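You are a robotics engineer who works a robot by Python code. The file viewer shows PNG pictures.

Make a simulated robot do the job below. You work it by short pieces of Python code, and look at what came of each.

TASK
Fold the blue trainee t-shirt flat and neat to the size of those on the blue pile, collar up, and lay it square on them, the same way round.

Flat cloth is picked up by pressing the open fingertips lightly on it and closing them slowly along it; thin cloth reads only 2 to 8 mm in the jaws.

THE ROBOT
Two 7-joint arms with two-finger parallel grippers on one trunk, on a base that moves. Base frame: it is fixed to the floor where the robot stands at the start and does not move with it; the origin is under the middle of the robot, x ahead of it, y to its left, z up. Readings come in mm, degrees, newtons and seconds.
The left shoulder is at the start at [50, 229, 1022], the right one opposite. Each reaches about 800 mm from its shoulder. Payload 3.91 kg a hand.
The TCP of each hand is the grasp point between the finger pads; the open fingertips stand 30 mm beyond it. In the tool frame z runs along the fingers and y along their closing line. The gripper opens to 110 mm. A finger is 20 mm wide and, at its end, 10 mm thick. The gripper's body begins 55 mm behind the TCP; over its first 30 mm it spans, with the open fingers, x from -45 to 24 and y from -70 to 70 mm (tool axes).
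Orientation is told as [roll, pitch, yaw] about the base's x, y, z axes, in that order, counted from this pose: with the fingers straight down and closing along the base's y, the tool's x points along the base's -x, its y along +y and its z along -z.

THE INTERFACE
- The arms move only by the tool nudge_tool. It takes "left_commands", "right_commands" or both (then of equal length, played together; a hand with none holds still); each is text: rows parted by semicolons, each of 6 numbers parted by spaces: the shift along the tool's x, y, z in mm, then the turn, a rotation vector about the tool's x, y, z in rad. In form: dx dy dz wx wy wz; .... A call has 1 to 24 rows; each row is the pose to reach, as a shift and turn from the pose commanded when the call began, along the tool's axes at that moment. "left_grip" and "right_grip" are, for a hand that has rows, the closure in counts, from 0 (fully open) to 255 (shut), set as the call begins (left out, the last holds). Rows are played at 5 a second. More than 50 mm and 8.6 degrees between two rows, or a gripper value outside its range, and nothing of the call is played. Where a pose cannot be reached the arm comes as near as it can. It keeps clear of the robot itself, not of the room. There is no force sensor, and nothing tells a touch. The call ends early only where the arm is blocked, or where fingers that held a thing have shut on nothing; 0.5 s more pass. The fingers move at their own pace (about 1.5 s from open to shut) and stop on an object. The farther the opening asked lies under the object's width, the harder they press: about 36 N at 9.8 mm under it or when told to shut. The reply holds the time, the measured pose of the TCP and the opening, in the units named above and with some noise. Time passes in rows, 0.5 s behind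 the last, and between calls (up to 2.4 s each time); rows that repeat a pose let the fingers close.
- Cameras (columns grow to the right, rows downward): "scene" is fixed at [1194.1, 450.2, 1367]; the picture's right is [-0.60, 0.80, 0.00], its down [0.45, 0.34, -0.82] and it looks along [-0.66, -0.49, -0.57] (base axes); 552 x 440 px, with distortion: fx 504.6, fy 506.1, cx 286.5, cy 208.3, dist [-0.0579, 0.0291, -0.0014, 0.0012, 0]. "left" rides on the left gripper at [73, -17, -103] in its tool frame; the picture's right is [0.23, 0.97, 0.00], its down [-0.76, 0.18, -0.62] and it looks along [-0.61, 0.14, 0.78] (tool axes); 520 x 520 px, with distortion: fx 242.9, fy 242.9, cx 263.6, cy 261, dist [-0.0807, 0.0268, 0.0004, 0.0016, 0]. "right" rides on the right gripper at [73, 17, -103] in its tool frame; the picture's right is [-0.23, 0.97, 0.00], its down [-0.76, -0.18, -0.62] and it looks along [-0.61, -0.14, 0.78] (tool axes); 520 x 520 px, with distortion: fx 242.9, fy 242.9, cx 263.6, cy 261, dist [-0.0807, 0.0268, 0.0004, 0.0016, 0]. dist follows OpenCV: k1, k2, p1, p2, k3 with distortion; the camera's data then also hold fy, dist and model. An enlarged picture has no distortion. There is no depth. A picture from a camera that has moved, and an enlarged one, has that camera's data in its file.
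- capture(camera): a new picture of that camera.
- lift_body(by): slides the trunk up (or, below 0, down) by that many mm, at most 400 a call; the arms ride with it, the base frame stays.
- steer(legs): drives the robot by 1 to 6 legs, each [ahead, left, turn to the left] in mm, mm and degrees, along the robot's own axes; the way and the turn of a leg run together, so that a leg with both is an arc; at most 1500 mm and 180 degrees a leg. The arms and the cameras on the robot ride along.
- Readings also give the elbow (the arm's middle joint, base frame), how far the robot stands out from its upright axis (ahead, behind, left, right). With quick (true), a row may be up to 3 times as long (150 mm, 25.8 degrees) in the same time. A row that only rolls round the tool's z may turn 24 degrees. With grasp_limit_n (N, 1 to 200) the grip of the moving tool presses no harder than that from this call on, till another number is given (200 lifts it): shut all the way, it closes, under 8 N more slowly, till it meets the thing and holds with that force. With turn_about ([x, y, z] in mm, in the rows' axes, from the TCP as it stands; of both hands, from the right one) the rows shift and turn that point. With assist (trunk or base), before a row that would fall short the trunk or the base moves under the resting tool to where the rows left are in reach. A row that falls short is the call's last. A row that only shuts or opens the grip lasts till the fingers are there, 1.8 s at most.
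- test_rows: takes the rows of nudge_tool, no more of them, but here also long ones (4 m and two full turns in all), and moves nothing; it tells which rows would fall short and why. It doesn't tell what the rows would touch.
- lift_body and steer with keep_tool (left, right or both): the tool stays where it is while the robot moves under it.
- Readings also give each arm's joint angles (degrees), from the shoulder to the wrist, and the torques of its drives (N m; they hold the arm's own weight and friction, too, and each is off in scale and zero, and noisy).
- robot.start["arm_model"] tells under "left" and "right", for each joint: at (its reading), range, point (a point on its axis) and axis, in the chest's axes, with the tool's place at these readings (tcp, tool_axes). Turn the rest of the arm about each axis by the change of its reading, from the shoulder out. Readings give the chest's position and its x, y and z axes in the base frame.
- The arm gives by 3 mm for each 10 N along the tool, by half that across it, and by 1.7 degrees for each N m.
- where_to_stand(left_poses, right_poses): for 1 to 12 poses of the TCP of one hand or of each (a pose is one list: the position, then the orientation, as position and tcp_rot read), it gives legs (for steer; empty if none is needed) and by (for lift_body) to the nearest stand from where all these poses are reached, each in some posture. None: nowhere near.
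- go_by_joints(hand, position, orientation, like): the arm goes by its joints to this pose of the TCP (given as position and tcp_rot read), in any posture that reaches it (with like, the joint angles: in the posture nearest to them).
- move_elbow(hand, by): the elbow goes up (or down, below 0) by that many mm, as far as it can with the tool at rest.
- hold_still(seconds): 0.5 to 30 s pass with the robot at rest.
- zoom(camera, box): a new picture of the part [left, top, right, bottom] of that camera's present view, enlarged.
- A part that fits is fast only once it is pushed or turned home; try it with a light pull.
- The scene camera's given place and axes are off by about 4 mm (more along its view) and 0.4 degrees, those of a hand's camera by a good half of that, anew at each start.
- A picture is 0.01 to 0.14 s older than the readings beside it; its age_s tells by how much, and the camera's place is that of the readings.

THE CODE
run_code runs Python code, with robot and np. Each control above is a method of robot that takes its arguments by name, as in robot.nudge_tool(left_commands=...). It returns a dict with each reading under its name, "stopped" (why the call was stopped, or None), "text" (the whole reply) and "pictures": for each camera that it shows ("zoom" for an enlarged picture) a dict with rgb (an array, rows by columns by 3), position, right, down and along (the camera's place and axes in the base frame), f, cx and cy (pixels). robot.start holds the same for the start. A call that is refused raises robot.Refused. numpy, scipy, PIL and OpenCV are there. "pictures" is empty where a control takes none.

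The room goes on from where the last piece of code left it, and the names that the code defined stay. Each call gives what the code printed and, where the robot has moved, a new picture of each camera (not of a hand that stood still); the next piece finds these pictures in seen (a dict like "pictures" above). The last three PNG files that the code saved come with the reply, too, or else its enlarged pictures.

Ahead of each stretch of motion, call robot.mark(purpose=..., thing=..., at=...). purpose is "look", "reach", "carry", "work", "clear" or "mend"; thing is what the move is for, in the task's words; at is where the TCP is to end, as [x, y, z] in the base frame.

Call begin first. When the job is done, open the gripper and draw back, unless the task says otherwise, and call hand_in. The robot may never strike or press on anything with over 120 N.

Request:
begin()

```text
The code runs in /workdir/runs/start0.
t: 0.0
left_position: [364.6, 200.3, 1039.0]
left_tcp_rot: [0.1, -0.4, 0.1]
left_width: 110.2
left_joint angles: [135.6, 49.1, -104.9, 111.5, 124.1, -98.2, 61.1]
left_joint torques: [9.57, -2.93, 5.02, -2.74, 0.0, 0.03, -0.01]
left_elbow: [205.9, 450.0, 1173.9]
right_position: [331.5, -109.1, 1077.4]
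right_tcp_rot: [0.0, 0.3, 0.2]
right_width: 110.2
right_joint angles: [136.6, 34.6, -96.8, 107.6, -47.2, 97.6, -106.6]
right_joint torques: [8.71, -2.31, 5.12, -3.51, 0.04, -0.01, 0.04]
right_elbow: [235.1, -389.0, 1213.8]
trunk travel left (down, up): [-242.0, 261.0]
robot x, y, heading: [-4.3, -1.2, 0.0]
stands out: [410.0, 300.0, 520.0, 450.0]
chest position: [0.0, 0.0, 1022.1]
chest axes: [[1.0, 0.0, 0.0], [0.0, 1.0, 0.0], [0.0, 0.0, 1.0]]
at 0 s; pictures: scene, right, left
```

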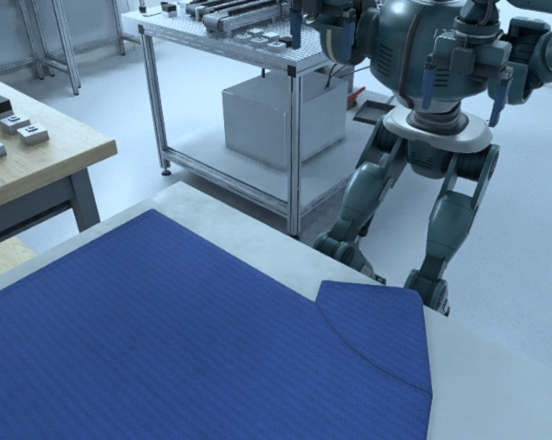

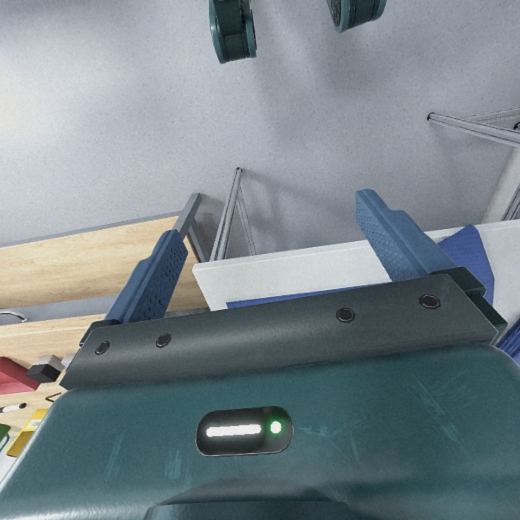

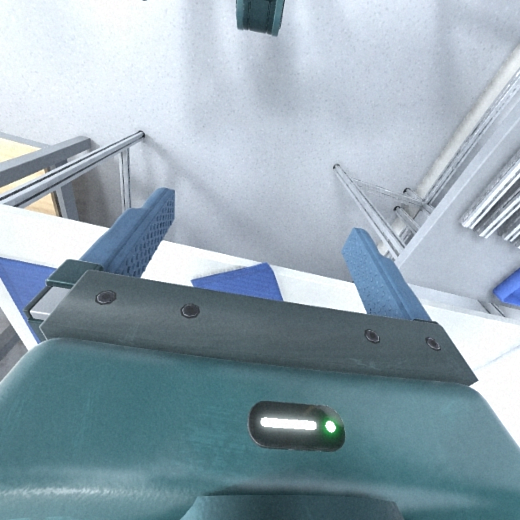

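```python
import numpy as np, cv2
from PIL import Image
s=robot.start
print(s.keys())
print(s['arm_model'])
for k,p in s['pictures'].items():
    print(k,{a:b for a,b in p.items() if a!='rgb'})
    Image.fromarray(p['rgb']).resize((p['rgb'].shape[1]*2,p['rgb'].shape[0]*2),Image.LANCZOS).save(f'{k}0.png')
```

```text
dict_keys(['stopped', 'text', 't', 'left_position', 'left_tcp_rot', 'left_width', 'left_joint angles', 'left_joint torques', 'left_elbow', 'right_position', 'right_tcp_rot', 'right_width', 'right_joint angles', 'right_joint torques', 'right_elbow', 'trunk travel left (down, up)', 'robot x, y, heading', 'stands out', 'chest position', 'chest axes', 'pictures', 'arm_model'])
{'left': {'at': [135.58, 49.06, -104.95, 111.48, 124.1, -98.23, 61.08], 'range': [[-66.0, 170.0], [-23.0, 147.0], [-147.0, 147.0], [2.0, 144.0], [-164.0, 164.0], [-115.0, 115.0], [-172.0, 172.0]], 'point': [[50.0, 164.6, 0.0], [50.0, 229.0, 0.0], [92.7, 299.2, 43.5], [206.1, 450.5, 151.9], [265.7, 376.8, 177.1], [363.3, 200.2, 206.8], [363.7, 200.2, 151.8]], 'axis': [[0.0, -1.0, 0.0], [-0.7143, 0.0, 0.6999], [-0.4586, -0.7554, -0.4681], [0.5537, 0.169, -0.8154], [-0.4787, 0.8658, -0.1457], [-0.8746, -0.4848, -0.0069], [-0.0073, -0.0011, 1.0]], 'slides': [False, False, False, False, False, False, False], 'tcp': [364.7, 200.4, 16.8], 'tool_axes': [[-1.0, -0.0014, -0.0073], [-0.0014, 1.0, 0.0011], [0.0073, 0.0011, -1.0]]}, 'right': {'at': [136.63, 34.59, -96.84, 107.58, -47.17, 97.63, -106.6], 'range': [[-66.0, 170.0], [-23.0, 147.0], [-147.0, 147.0], [2.0, 144.0], [-164.0, 164.0], [-115.0, 115.0], [-172.0, 172.0]], 'point': [[50.0, -164.6, 0.0], [50.0, -229.0, 0.0], [102.6, -281.8, 55.7], [234.7, -388.6, 192.1], [275.3, -303.3, 218.1], [332.6, -109.3, 245.1], [332.3, -109.3, 190.1]], 'axis':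 [[0.0, -1.0, 0.0], [0.727, 0.0, -0.6867], [0.5653, -0.5677, 0.5985], [-0.6754, 0.098, 0.7309], [0.2808, 0.9507, 0.132], [-0.9593, 0.2825, 0.0059], [-0.0059, 0.0008, -1.0]], 'slides': [False, False, False, False, False, False, False], 'tcp': [331.5, -109.2, 55.1], 'tool_axes': [[-1.0, -0.0033, 0.0059], [-0.0033, 1.0, 0.0008], [-0.0059, 0.0008, -1.0]]}}
scene {'position': array([1194.1,  450.2, 1367. ]), 'right': array([-0.5974,  0.802 ,  0.    ]), 'down': array([ 0.4536,  0.3379, -0.8247]), 'along': array([-0.6614, -0.4926, -0.5656]), 'f': 504.6, 'cx': 286.5, 'cy': 208.3, 'fy': 506.1, 'dist': array([-0.0579,  0.0291, -0.0014,  0.0012,  0.    ]), 'model': 'radial', 'age_s': 0.044}
right {'position': array([ 258.6,  -91.1, 1181.4]), 'right': array([ 2.236e-01,  9.747e-01, -3.000e-04]), 'down': array([ 0.766 , -0.1755,  0.6184]), 'along': array([ 0.6026, -0.1386, -0.7859]), 'f': 242.9, 'cx': 263.6, 'cy': 261.0, 'fy': 242.9, 'dist': array([-0.0807,  0.0268,  0.0004,  0.0016,  0.    ]), 'model': 'radial', 'age_s': 0.045}
left {'position': array([ 290.4,  183.1, 1140.6]), 'right': array([-2.289e-01,  9.734e-01, -4.000e-04]), 'down': array([0.7569, 0.1782, 0.6289]), 'along': array([ 0.6122,  0.1436, -0.7775]), 'f': 242.9, 'cx': 263.6, 'cy': 261.0, 'fy': 242.9, 'dist': array([-0.0807,  0.0268,  0.0004,  0.0016,  0.    ]), 'model': 'radial', 'age_s': 0.036}
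at 0 s; pictures: scene0.png, right0.png, left0.png
```

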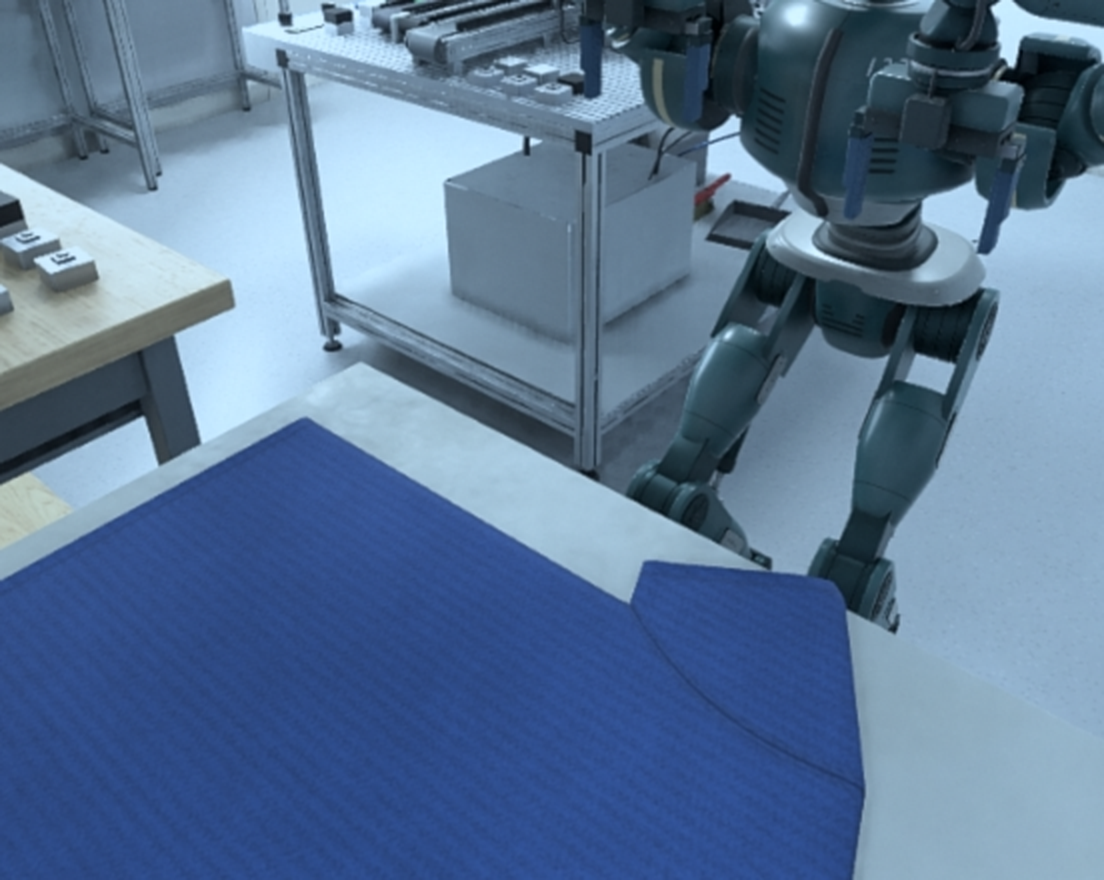

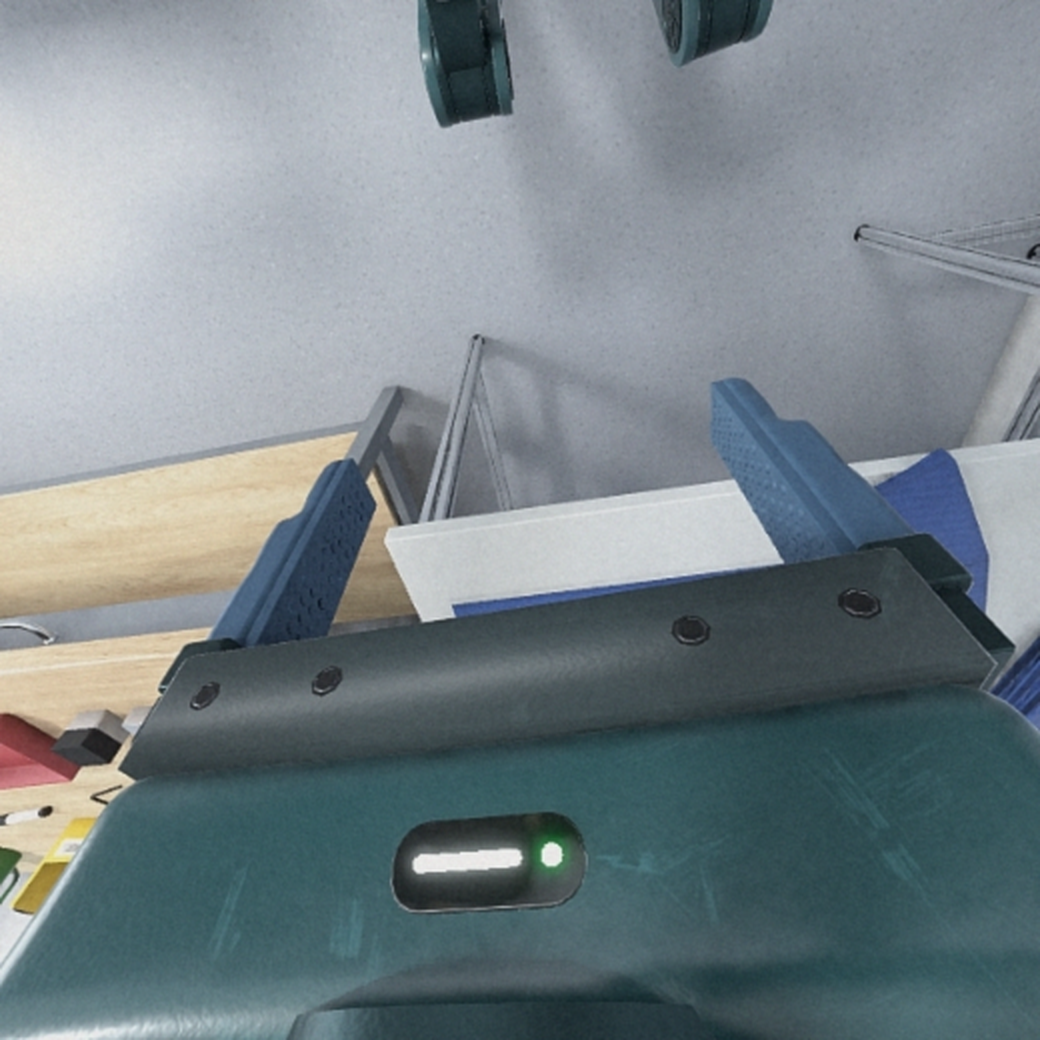

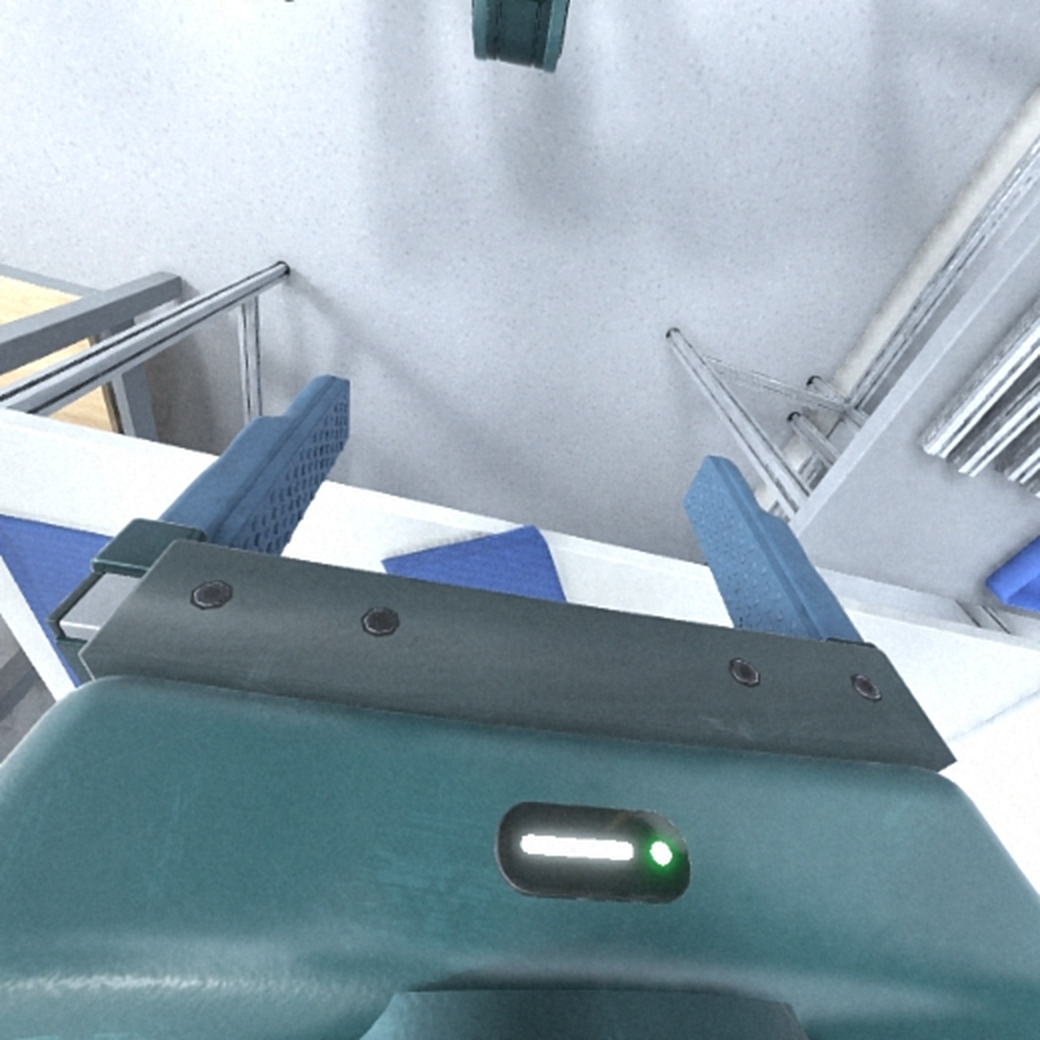

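```python
from scipy.spatial.transform import Rotation as Rot
def ray(p,u,v):
    K=np.array([[p['f'],0,p['cx']],[0,p.get('fy',p['f']),p['cy']],[0,0,1.]])
    d=p.get('dist',None)
    d=np.zeros(5) if d is None else np.array(d,float)
    xy=cv2.undistortPointsIter(np.array([[[u,v]]],float),K,d,None,None,(3,100,1e-9))[0,0]
    r=xy[0]*np.array(p['right'])+xy[1]*np.array(p['down'])+np.array(p['along'])
    return np.array(p['position'],float),r/np.linalg.norm(r)
def onz(p,u,v,z):
    o,r=ray(p,u,v); return o+r*(z-o[2])/r[2]
def tri(obs):
    A=np.zeros((3,3));b=np.zeros(3);rs=[]
    for p,u,v in obs:
        o,r=ray(p,u,v);M=np.eye(3)-np.outer(r,r);A+=M;b+=M@o;rs.append((o,M))
    X=np.linalg.solve(A,b)
    return X,[round(float(np.linalg.norm(M@(X-o))),1) for o,M in rs]
def proj(p,X):
    X=np.atleast_2d(np.array(X,float))-np.array(p['position'])
    c=np.stack([X@np.array(p['right']),X@np.array(p['down']),X@np.array(p['along'])],1)
    x=c[:,0]/c[:,2];y=c[:,1]/c[:,2]
    d=p.get('dist',None); d=np.zeros(5) if d is None else np.array(d,float)
    r2=x*x+y*y;k=1+d[0]*r2+d[1]*r2**2+d[4]*r2**3
    xd=x*k+2*d[2]*x*y+d[3]*(r2+2*x*x);yd=y*k+d[2]*(r2+2*y*y)+2*d[3]*x*y
    out=np.stack([p['f']*xd+p['cx'],p.get('fy',p['f'])*yd+p['cy']],1)
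    out[(c[:,2]<=0)|(r2>4)]=-1000
    return out
P0=s['pictures']
np.set_printoptions(precision=1,suppress=True)
print('table corner',tri([(P0['scene'],180.5,181),(P0['right'],192.5,264.5)]))
print('hem corner',tri([(P0['scene'],152.5,209),(P0['right'],226.5,302)]))
print('sleeve corner',tri([(P0['scene'],322.5,280.5),(P0['left'],192,281)]))
print('sleeve tip',tri([(P0['scene'],416,290),(P0['left'],266,263),(P0['right'],471,225)]))
print(robot.start['text'])
```

```text
table corner (array([ 552.8, -323.6,  768.8]), [4.4, 4.4])
hem corner (array([ 673.7, -281.1,  778. ]), [1.6, 1.6])
sleeve corner (array([651.7, 120.5, 787.3]), [1.3, 1.3])
sleeve tip (array([572.9, 255.6, 780.8]), [1.1, 3.7, 3.3])
t: 0.0
left_position: [364.6, 200.3, 1039.0]
left_tcp_rot: [0.1, -0.4, 0.1]
left_width: 110.2
left_joint angles: [135.6, 49.1, -104.9, 111.5, 124.1, -98.2, 61.1]
left_joint torques: [9.57, -2.93, 5.02, -2.74, 0.0, 0.03, -0.01]
left_elbow: [205.9, 450.0, 1173.9]
right_position: [331.5, -109.1, 1077.4]
right_tcp_rot: [0.0, 0.3, 0.2]
right_width: 110.2
right_joint angles: [136.6, 34.6, -96.8, 107.6, -47.2, 97.6, -106.6]
right_joint torques: [8.71, -2.31, 5.12, -3.51, 0.04, -0.01, 0.04]
right_elbow: [235.1, -389.0, 1213.8]
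trunk travel left (down, up): [-242.0, 261.0]
robot x, y, heading: [-4.3, -1.2, 0.0]
stands out: [410.0, 300.0, 520.0, 450.0]
chest position: [0.0, 0.0, 1022.1]
chest axes: [[1.0, 0.0, 0.0], [0.0, 1.0, 0.0], [0.0, 0.0, 1.0]]
at 0 s; pictures: none, as the robot has not moved
```

```python
def ortho(p,z,xr=(450,1450),yr=(-450,950),res=1.25,grid=True,name=None):
    # up = +x, left = +y
    xs=np.arange(xr[1],xr[0],-res);ys=np.arange(yr[1],yr[0],-res)
    X,Y=np.meshgrid(xs,ys,indexing='ij')
    uv=proj(p,np.stack([X.ravel(),Y.ravel(),np.full(X.size,z)],1)).astype(np.float32)
    im=cv2.remap(np.ascontiguousarray(p['rgb']),uv[:,0].reshape(X.shape),uv[:,1].reshape(X.shape),cv2.INTER_CUBIC)
    if grid:
        g=100 if (xr[1]-xr[0])>550 else 50
        ov=im.copy()
        for x in range(int(np.ceil(xr[0]/g)*g),int(xr[1])+1,g):
            r=int(round((xr[1]-x)/res));cv2.line(ov,(0,r),(im.shape[1],r),(255,255,0),1)
        for y in range(int(np.ceil(yr[0]/g)*g),int(yr[1])+1,g):
            c=int(round((yr[1]-y)/res));cv2.line(ov,(c,0),(c,im.shape[0]),(255,255,0),1)
        im=cv2.addWeighted(im,0.75,ov,0.25,0)
        for x in range(int(np.ceil(xr[0]/g)*g),int(xr[1])+1,g):
            r=int(round((xr[1]-x)/res));cv2.putText(im,str(x),(2,r-2),0,0.45,(255,60,0),1)
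        for y in range(int(np.ceil(yr[0]/g)*g),int(yr[1])+1,g):
            c=int(round((yr[1]-y)/res));cv2.putText(im,str(y),(c+2,12),0,0.45,(255,60,0),1)
    if name: Image.fromarray(im).save(name)
    return im
ortho(P0['scene'],778,name='o_scene.png');ortho(P0['right'],778,name='o_r.png');ortho(P0['left'],778,name='o_l.png');
```

```text
at 0 s; pictures: o_scene.png, o_r.png, o_l.png
```

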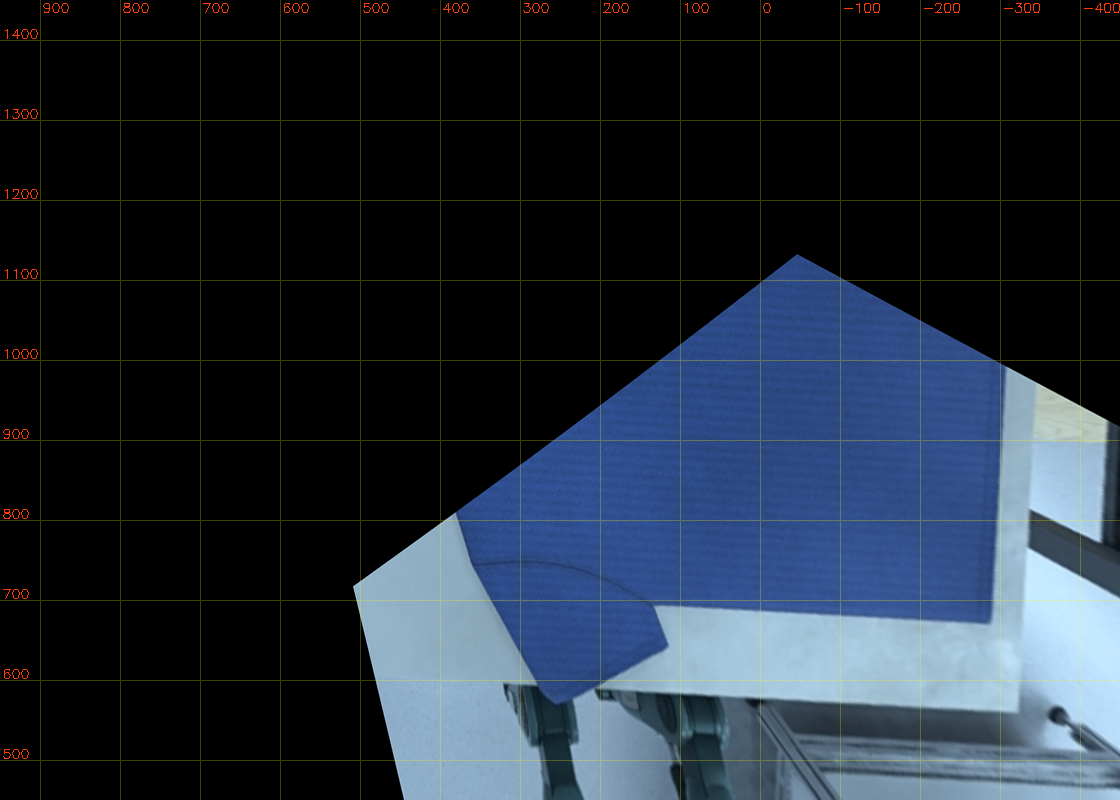

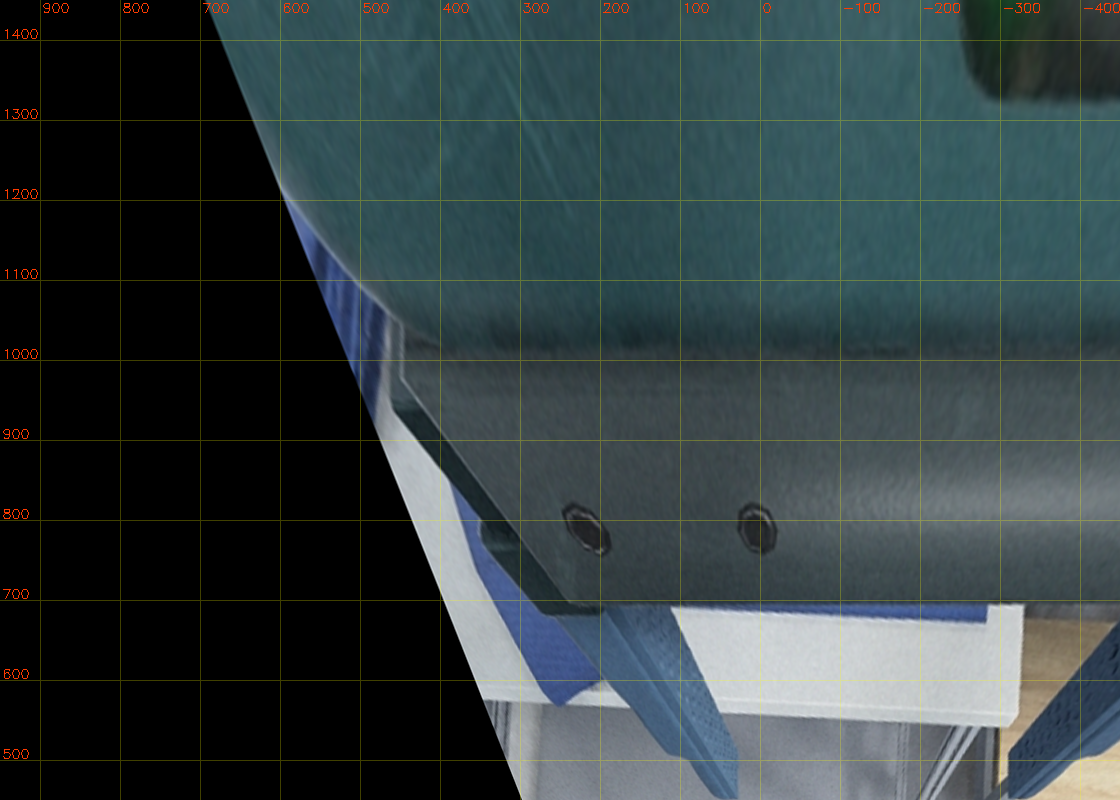

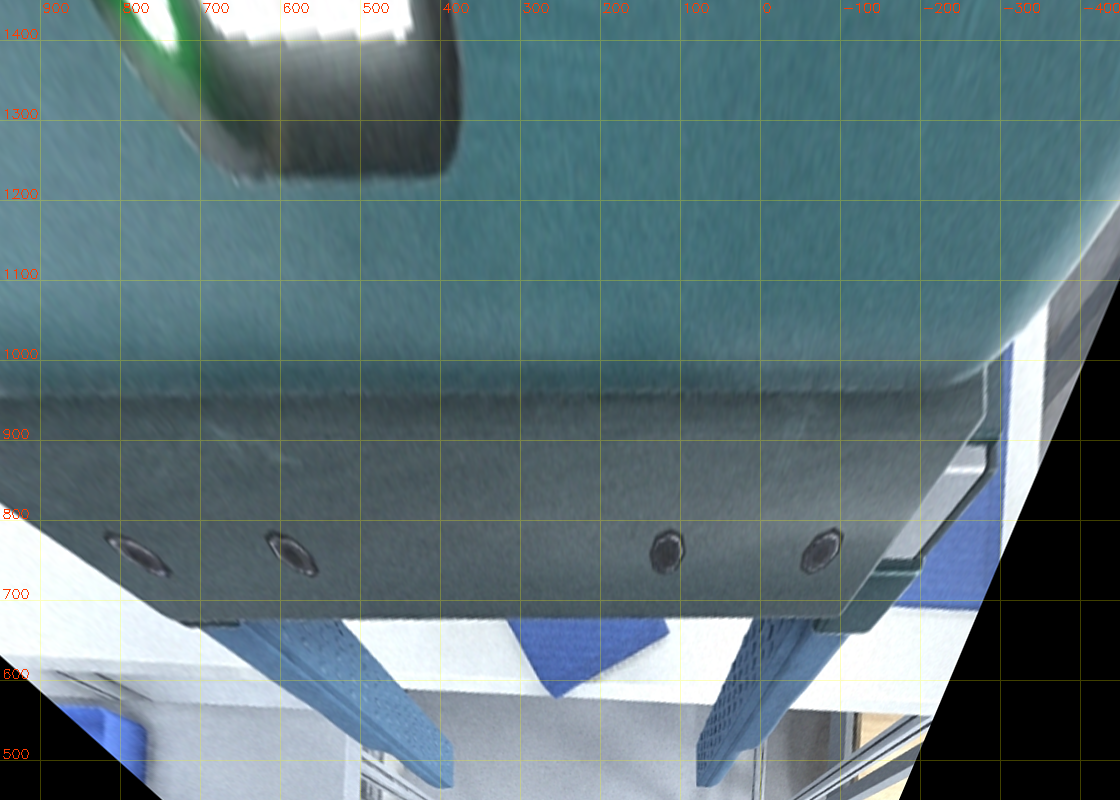

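```python
R0=np.diag([-1.,1,-1])
def RM(rpy): return Rot.from_euler('xyz',rpy,degrees=True).as_matrix()@R0
def RPY(R): return Rot.from_matrix(R@R0.T).as_euler('xyz',degrees=True)
ST={'last':s}
CMD={h:(np.array(s[h+'_position'],float),RM(s[h+'_tcp_rot'])) for h in ('left','right')}
def sync(r,hands=('left','right')):
    ST['last']=r
    for h in hands: CMD[h]=(np.array(r[h+'_position'],float),RM(r[h+'_tcp_rot']))
def rows_text(h,poses):
    p0,Rr=CMD[h];out=[]
    for p,R in poses:
        d=Rr.T@(np.array(p)-p0);w=Rot.from_matrix(Rr.T@R).as_rotvec()
        out.append(' '.join(f'{v:.2f}' for v in d)+' '+' '.join(f'{v:.5f}' for v in w))
    return '; '.join(out)
def interp(a,b,t):
    w=Rot.from_matrix(a[1].T@b[1]).as_rotvec()
    return (a[0]+(b[0]-a[0])*t, a[1]@Rot.from_rotvec(w*t).as_matrix())
def nsteps(a,b,mm=42,deg=7.5):
    return max(1,int(np.ceil(max(np.linalg.norm(b[0]-a[0])/mm,np.degrees(Rot.from_matrix(a[1].T@b[1]).magnitude())/deg))))
def pose(p,rpy): return (np.array(p,float),RM(rpy))
def line(a,b,n): return [interp(a,b,(i+1)/n) for i in range(n)]
def brief(r):
    for h in ('left','right'):
        print(h,r[h+'_position'],r[h+'_tcp_rot'],'w',r[h+'_width'],'q',r[h+'_joint angles'],'elb',r[h+'_elbow'])
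    print('t',r['t'],'base',r['robot x, y, heading'],'chest',r['chest position'],'out',r['stands out'],'stopped',r['stopped'])
def test(L=None,R=None):
    kw={}
    if L: kw['left_commands']=rows_text('left',L)
    if R: kw['right_commands']=rows_text('right',R)
    r=robot.test_rows(**kw); return r
def play(L=None,R=None,lg=None,rg=None,quiet=False,**kw0):
    n=len(L or R); r=None
    for i in range(0,n,24):
        kw=dict(kw0)
        if L:
            kw['left_commands']=rows_text('left',L[i:i+24])
            if lg is not None: kw['left_grip']=int(lg)
        if R:
            kw['right_commands']=rows_text('right',R[i:i+24])
            if rg is not None: kw['right_grip']=int(rg)
        r=robot.nudge_tool(**kw); ST['last']=r
        bad=False
        for h,PP in (('left',L),('right',R)):
            if PP:
                tgt=PP[i:i+24][-1]; CMD[h]=tgt
                e=np.linalg.norm(np.array(r[h+'_position'])-tgt[0])
                if e>8: print('!! off target',h,round(e,1)); bad=True
        if r['stopped'] or bad:
            print(r['text']); ST['bad']=True; return r
    ST['bad']=False
    if not quiet: brief(r)
    return r
Lt=pose([450,300,1280],[0,-28,8]);Rt=pose([450,-100,1280],[0,-28,5])
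n=max(nsteps(CMD['left'],Lt),nsteps(CMD['right'],Rt))
print(n,test(line(CMD['left'],Lt,n),line(CMD['right'],Rt,n))['text'])
```

```text
7 every row is in reach
at 0 s; pictures: scene
```

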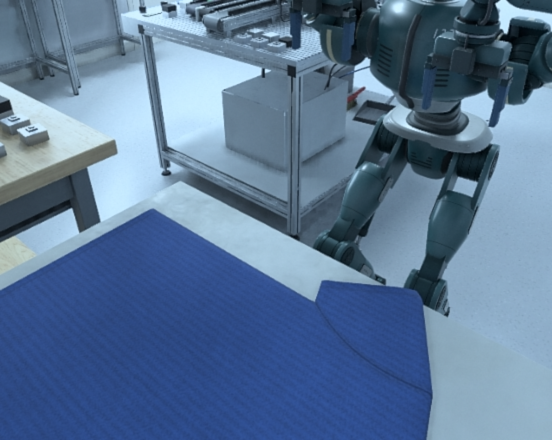

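```python
Lt=pose([480,300,1320],[0,-32,10]);Rt=pose([480,-100,1320],[0,-32,5])
n=max(nsteps(CMD['left'],Lt),nsteps(CMD['right'],Rt))
L=line(CMD['left'],Lt,n);R=line(CMD['right'],Rt,n)
tt=test(L,R)['text'];print(tt)
if 'every row' in tt:
    robot.mark(purpose='look',thing='blue t-shirt and blue pile',at=[480,300,1320])
    r=play(L,R)
```

```text
every row is in reach
left [479.4, 300.7, 1320.7] [-0.4, -31.8, 10.4] w 110.2 q [148.8, 29.9, -100.9, 50.3, 101.5, -109.1, 28.0] elb [197.0, 365.9, 1258.9]
right [479.8, -100.4, 1320.0] [-0.1, -31.9, 5.0] w 110.2 q [145.6, 10.4, -93.2, 45.7, -71.6, 105.4, -146.7] elb [225.2, -265.0, 1276.1]
t 2.1 base [-4.3, -1.2, 0.0] chest [-0.1, 0.1, 1022.1] out [520.0, 300.0, 430.0, 330.0] stopped None
at 2 s; pictures: scene, right, left
```

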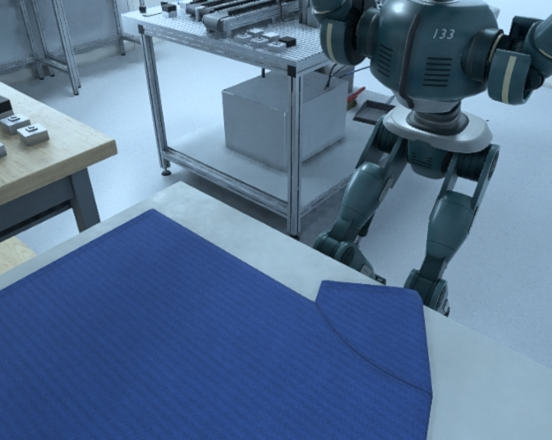

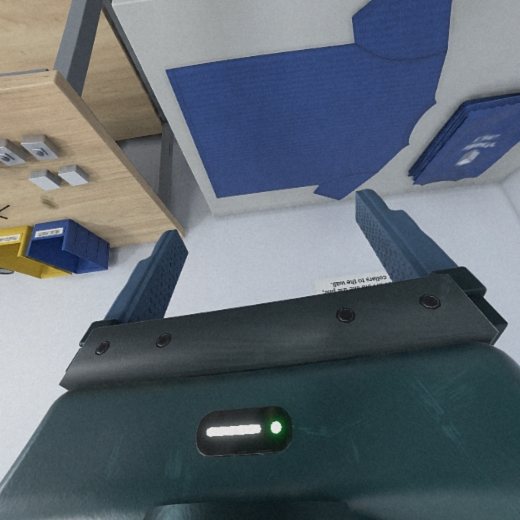

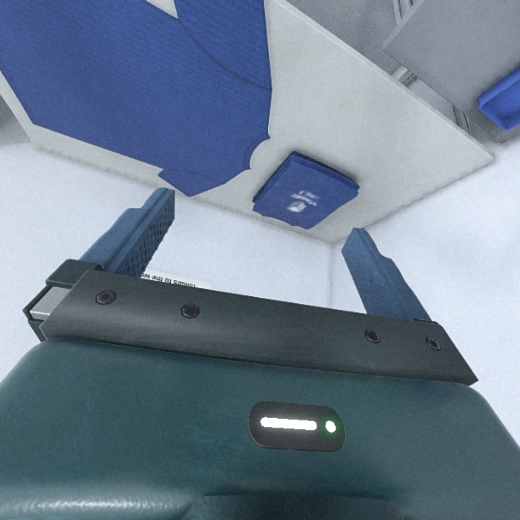

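```python
P1=dict(seen)
def zoom(cam,box,name=None,rot=False):
    r=robot.zoom(camera=cam,box=[int(b) for b in box]);p=r['pictures']['zoom']
    if name:
        im=Image.fromarray(p['rgb'])
        if rot: im=im.rotate(180)
        im.save(name)
    return p
zs=zoom('right',[305,240,405,340],'sign.png',True)
zp=zoom('left',[240,130,370,260],'pileL.png')
zpr=zoom('right',[395,80,520,205],'pileR.png')
print(zp['rgb'].shape,{a:b for a,b in zp.items() if a!='rgb'})
```

```text
(520, 520, 3) {'position': array([ 367.3,  263.6, 1368.8]), 'right': array([-0.4,  0.9, -0.1]), 'down': array([0.3, 0.2, 0.9]), 'along': array([ 0.9,  0.3, -0.3]), 'f': 938.4, 'cx': 94.5, 'cy': 523.7, 'age_s': 0.042}
at 2 s; pictures: sign.png, pileL.png, pileR.png
```

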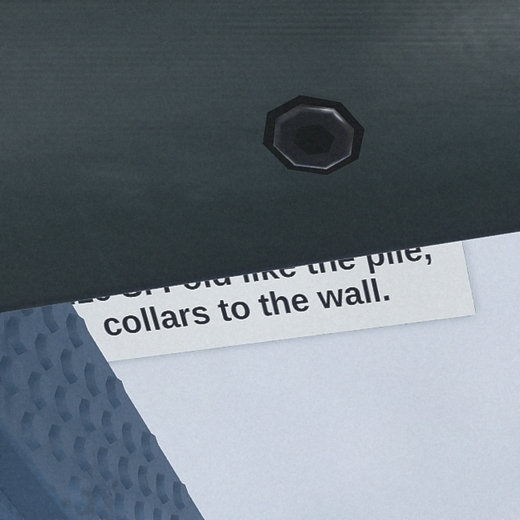

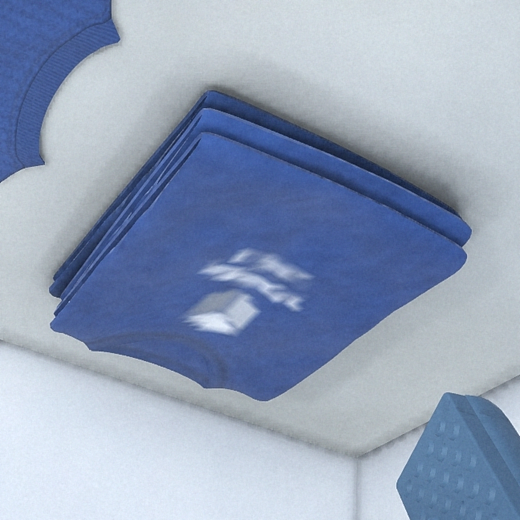

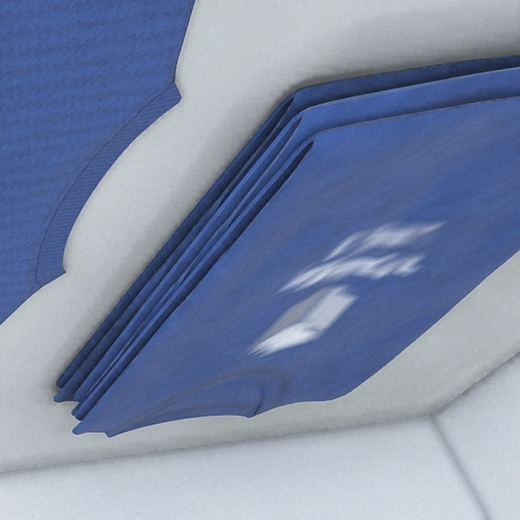

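```python
def tiles(cam,rows=(0,330),cols=(0,520),size=130,step=110):
    T=[]
    W=552 if cam=='scene' else 520; H=440 if cam=='scene' else 520
    vs=sorted(set(min(v,H-size) for v in range(rows[0],max(rows[0]+1,rows[1]-size+step),step)))
    us=sorted(set(min(u,W-size) for u in range(cols[0],max(cols[0]+1,cols[1]-size+step),step)))
    for v in vs:
        for u in us:
            T.append(zoom(cam,[u,v,u+size,v+size]))
    return T
def mosaic(T,z,xr,yr,res,name=None,grid=True,base=None):
    xs=np.arange(xr[1],xr[0],-res);ys=np.arange(yr[1],yr[0],-res)
    X,Y=np.meshgrid(xs,ys,indexing='ij');P=np.stack([X.ravel(),Y.ravel(),np.full(X.size,z)],1)
    acc=np.zeros(X.shape+(3,));ws=np.zeros(X.shape)
    for p in T+([base] if base else []):
        uv=proj(p,P).astype(np.float32);u=uv[:,0].reshape(X.shape);v=uv[:,1].reshape(X.shape)
        h,w=p['rgb'].shape[:2]
        wt=np.clip(np.minimum(np.minimum(u,w-1-u),np.minimum(v,h-1-v)),0,40)
        if p is base: wt=wt*1e-4
        if wt.max()<=0: continue
        im=cv2.remap(np.ascontiguousarray(p['rgb']),u,v,cv2.INTER_LINEAR)
        acc+=im*wt[...,None];ws+=wt
    im=(acc/np.maximum(ws,1e-9)[...,None]).astype(np.uint8)
    raw=im.copy()
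    if grid: im=drawgrid(im,xr,yr,res)
    if name: Image.fromarray(im).save(name)
    return raw
def drawgrid(im,xr,yr,res):
    g=100 if (xr[1]-xr[0])>550 else 50
    ov=im.copy()
    X=range(int(np.ceil(xr[0]/g)*g),int(xr[1])+1,g);Y=range(int(np.ceil(yr[0]/g)*g),int(yr[1])+1,g)
    for x in X:
        r=int(round((xr[1]-x)/res));cv2.line(ov,(0,r),(im.shape[1],r),(255,255,0),1)
    for y in Y:
        c=int(round((yr[1]-y)/res));cv2.line(ov,(c,0),(c,im.shape[0]),(255,255,0),1)
    im=cv2.addWeighted(im,0.78,ov,0.22,0)
    for x in X:
        r=int(round((xr[1]-x)/res));cv2.putText(im,str(x),(2,r-2),0,0.45,(255,60,0),1)
    for y in Y:
        c=int(round((yr[1]-y)/res));cv2.putText(im,str(y),(c+2,12),0,0.45,(255,60,0),1)
    return im
TL1=tiles('left',rows=(0,260));TR1=tiles('right',rows=(0,260),cols=(100,520))
mosaic(TL1,778,(500,1450),(-400,1150),1.25,'mL.png',base=P1['left']);mosaic(TR1,778,(500,1450),(-400,1150),1.25,'mR.png',base=P1['right']);
```

```text
at 2 s; pictures: mL.png, mR.png
```

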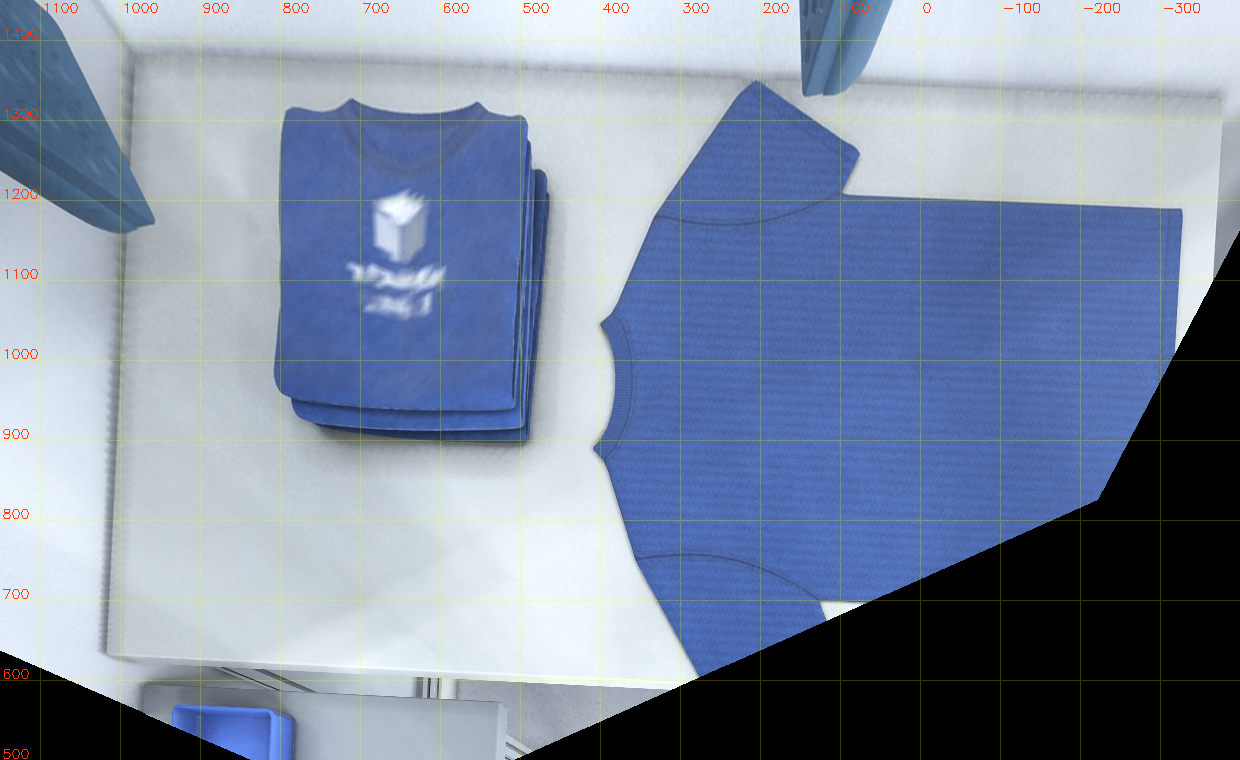

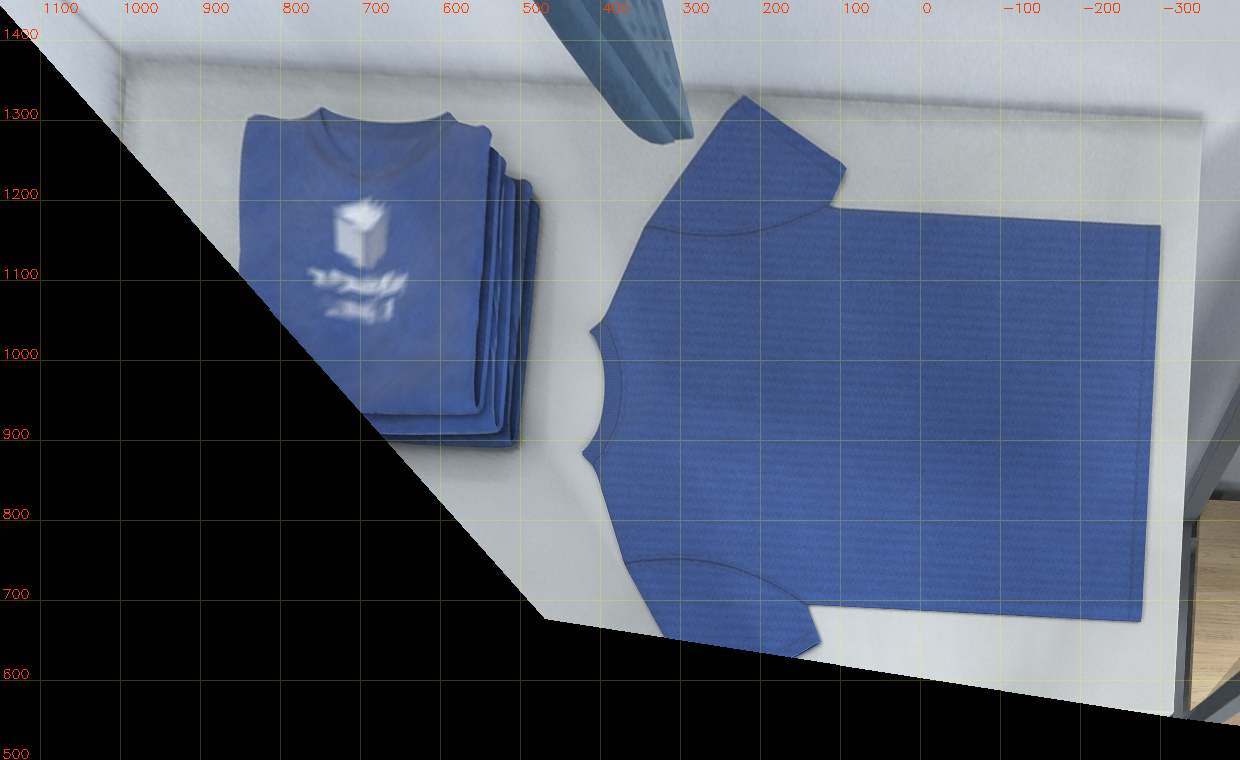

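```python
a=zoom('left',[330,0,520,190],'cartL.png')
b=zoom('scene',[280,0,552,330],'robot.png')
Image.fromarray(P0['left']['rgb'][0:340,300:520]).resize((660,1020),Image.LANCZOS).save('cart0.png')
ZC=a
```

```text
at 2 s; pictures: cartL.png, robot.png, cart0.png
```

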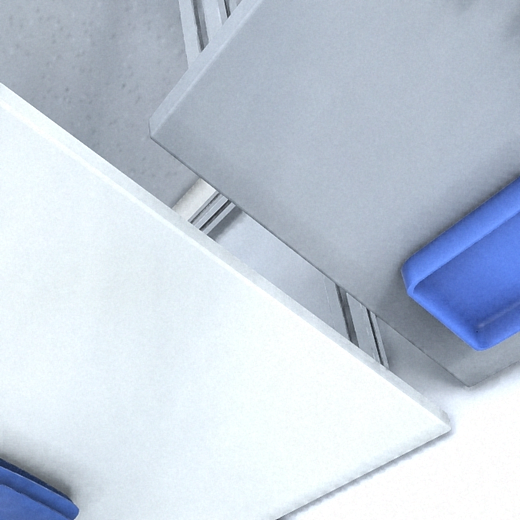

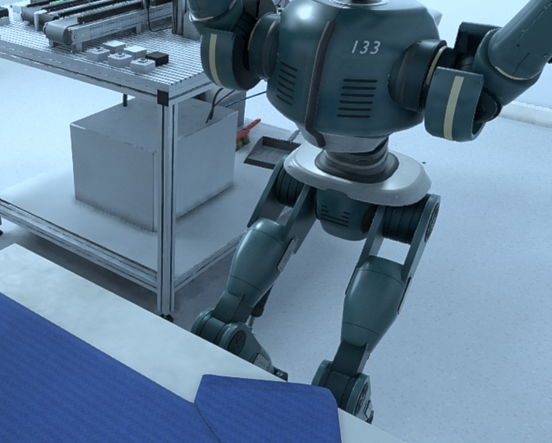

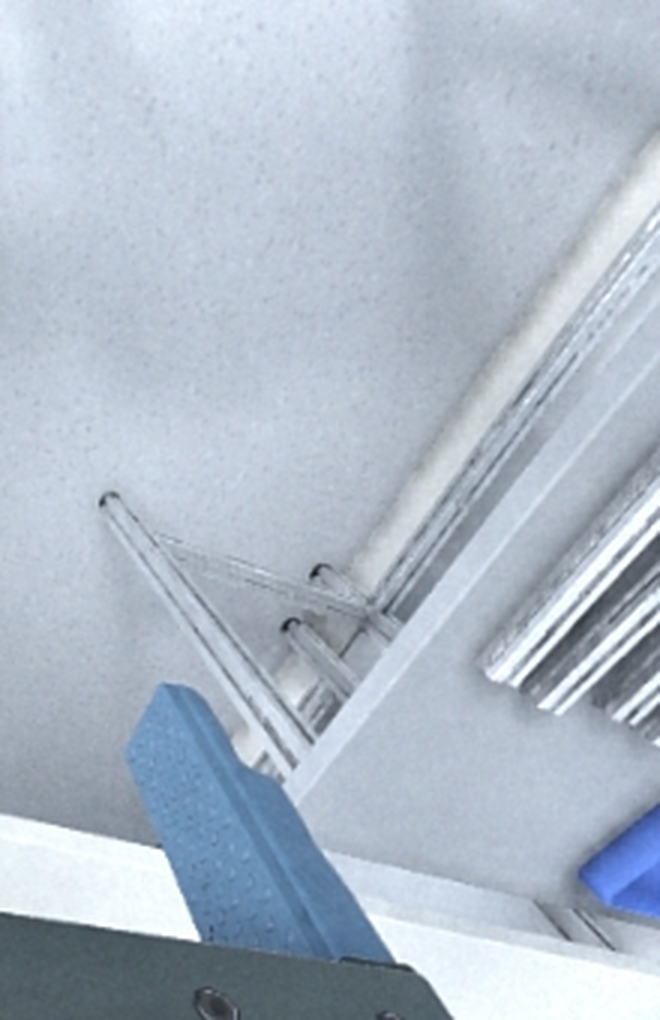

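```python
print('bin corner',tri([(ZC,401,272),(P0['left'],493.5,291.5)]))
print('leg foot',onz(P0['left'],336,166,0),onz(P0['right'],430,117,0),' rear legs',onz(P0['left'],406,191,0),onz(P0['left'],397,208.5,0))
print('table leg right',onz(P0['left'],143,134,0),onz(P0['right'],239,168,0))
for z in (700,740,780,820):
    print(z,'bench corner',onz(ZC,150,135,z),onz(ZC,468,387,z),'edge',onz(P0['left'],400,267,z),onz(P0['left'],519,116,z))
print('feet',onz(P0['right'],240,62,30),onz(P0['right'],345,32,30),onz(P0['left'],260,34,30))
print('right bench foot',onz(P0['scene'],166,174,0), onz(P0['scene'],294,238,0))
def mp(c,r): return np.array([1450-1.25*r,1150-1.25*c,778.])
names=['farhem','fararm','farslow','fartip','farsh','colfar','colnear','nearsh','neararm','nearhem','nearslow']
Lm={'farhem':(1182,209),'fararm':(842,194),'farslow':(859,153),'fartip':(757,80),'farsh':(655,216),'colfar':(600,324),'colnear':(593,449),'nearsh':(636,559),'neararm':(820,601)}
Rm={'farhem':(1161,226),'nearhem':(1141,621),'fararm':(831,207),'farslow':(846,169),'fartip':(744,95),'farsh':(645,226),'colfar':(589,331),'colnear':(582,453),'nearsh':(625,563),'neararm':(808,605),'nearslow':(820,642)}
Sm={'nearhem':(152.5,209),'neararm':(315.5,302),'nearslow':(322.5,280.5),'nearsh':(432,395.5)}
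obs={}
for n_ in names:
    o=[]
    if n_ in Lm: o.append((P1['left'],*proj(P1['left'],mp(*Lm[n_]))[0]))
    if n_ in Rm: o.append((P1['right'],*proj(P1['right'],mp(*Rm[n_]))[0]))
    if n_ in Sm: o.append((P0['scene'],*Sm[n_]))
    obs[n_]=o; print(n_,tri(o))
```

```text
bin corner (array([561.1, 812.4, 754.7]), [2.4, 2.4])
leg foot [558.1 591.    0. ] [546.3 586.1   0. ]  rear legs [585.2 984.6   0. ] [683.  993.2   0. ]
table leg right [ 615.  -282.7    0. ] [ 583.9 -287.8    0. ]
700 bench corner [599.2 559.3 700. ] [ 625.9 1062.6  700. ] edge [579.5 591.6 700. ] [244.6 600.1 700. ]
740 bench corner [585.3 541.6 740. ] [ 610.5 1014.8  740. ] edge [553.2 554.5 740. ] [248.8 562.2 740. ]
780 bench corner [571.4 523.9 780. ] [595. 967. 780.] edge [527.  517.4 780. ] [252.9 524.4 780. ]
820 bench corner [557.6 506.3 820. ] [579.5 919.2 820. ] edge [500.8 480.3 820. ] [257.1 486.5 820. ]
feet [ 189.7 -168.3   30. ] [189.6 221.5  30. ] [185.6 143.9  30. ]
right bench foot [ -278.6 -1448.8     0. ] [-238.9 -575.8    0. ]
farhem (array([1135.2, -291.7,  809.1]), [5.9, 5.9])
fararm (array([1167.2,  104.9,  800.8]), [4.5, 4.5])
farslow (array([1209.3,   85.9,  804.3]), [5.3, 5.3])
fartip (array([1292.7,  207. ,  807. ]), [4.6, 4.6])
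farsh (array([1140.4,  328.1,  802.3]), [3.6, 3.6])
colfar (array([1011. ,  393.5,  803.9]), [2.8, 2.8])
colnear (array([864.8, 402.5, 802.4]), [1.8, 1.8])
nearsh (array([746.3, 360.2, 782.3]), [6.2, 5.8, 2.6])
neararm (array([693.5, 133.9, 782.8]), [7.7, 4.9, 4.2])
nearhem (array([ 674.7, -277.9,  779.9]), [2.5, 2.5])
nearslow (array([646.4, 121.3, 782.9]), [2.3, 2.3])
at 2 s; pictures: none, as the robot has not moved
```

```python
zb=zoom('scene',[300,40,530,320])
im=cv2.resize(zb['rgb'],None,fx=2,fy=2,interpolation=cv2.INTER_CUBIC).copy()
def dr(im,p,pts,col,sc=2):
    uv=proj(p,pts)*sc
    cv2.polylines(im,[uv.round().astype(np.int32)],False,col,1)
for z in (500,600,700,800,900,1000):
    dr(im,zb,[[200,0,z],[0,0,z]],(255,0,0)); dr(im,zb,[[0,-250,z],[0,250,z]],(0,255,0))
    for x in (100,150,200): u=proj(zb,[x,0,z])[0]*2; cv2.circle(im,(int(u[0]),int(u[1])),2,(255,0,0),-1)
    for y in (-250,-200,200,250): u=proj(zb,[0,y,z])[0]*2; cv2.circle(im,(int(u[0]),int(u[1])),2,(0,255,0),-1)
    u=proj(zb,[0,0,z])[0]*2; cv2.putText(im,str(z),(int(u[0]),int(u[1])),0,0.5,(255,255,0),1)
Image.fromarray(im).save('body.png');print(im.shape)
mosaic(TL1,835,(820,1320),(400,900),0.5,'pL.png',base=P1['left']);mosaic(TR1,835,(820,1320),(400,900),0.5,'pR.png',base=P1['right']);
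```

```text
(886, 1104, 3)
at 2 s; pictures: body.png, pL.png, pR.png
```

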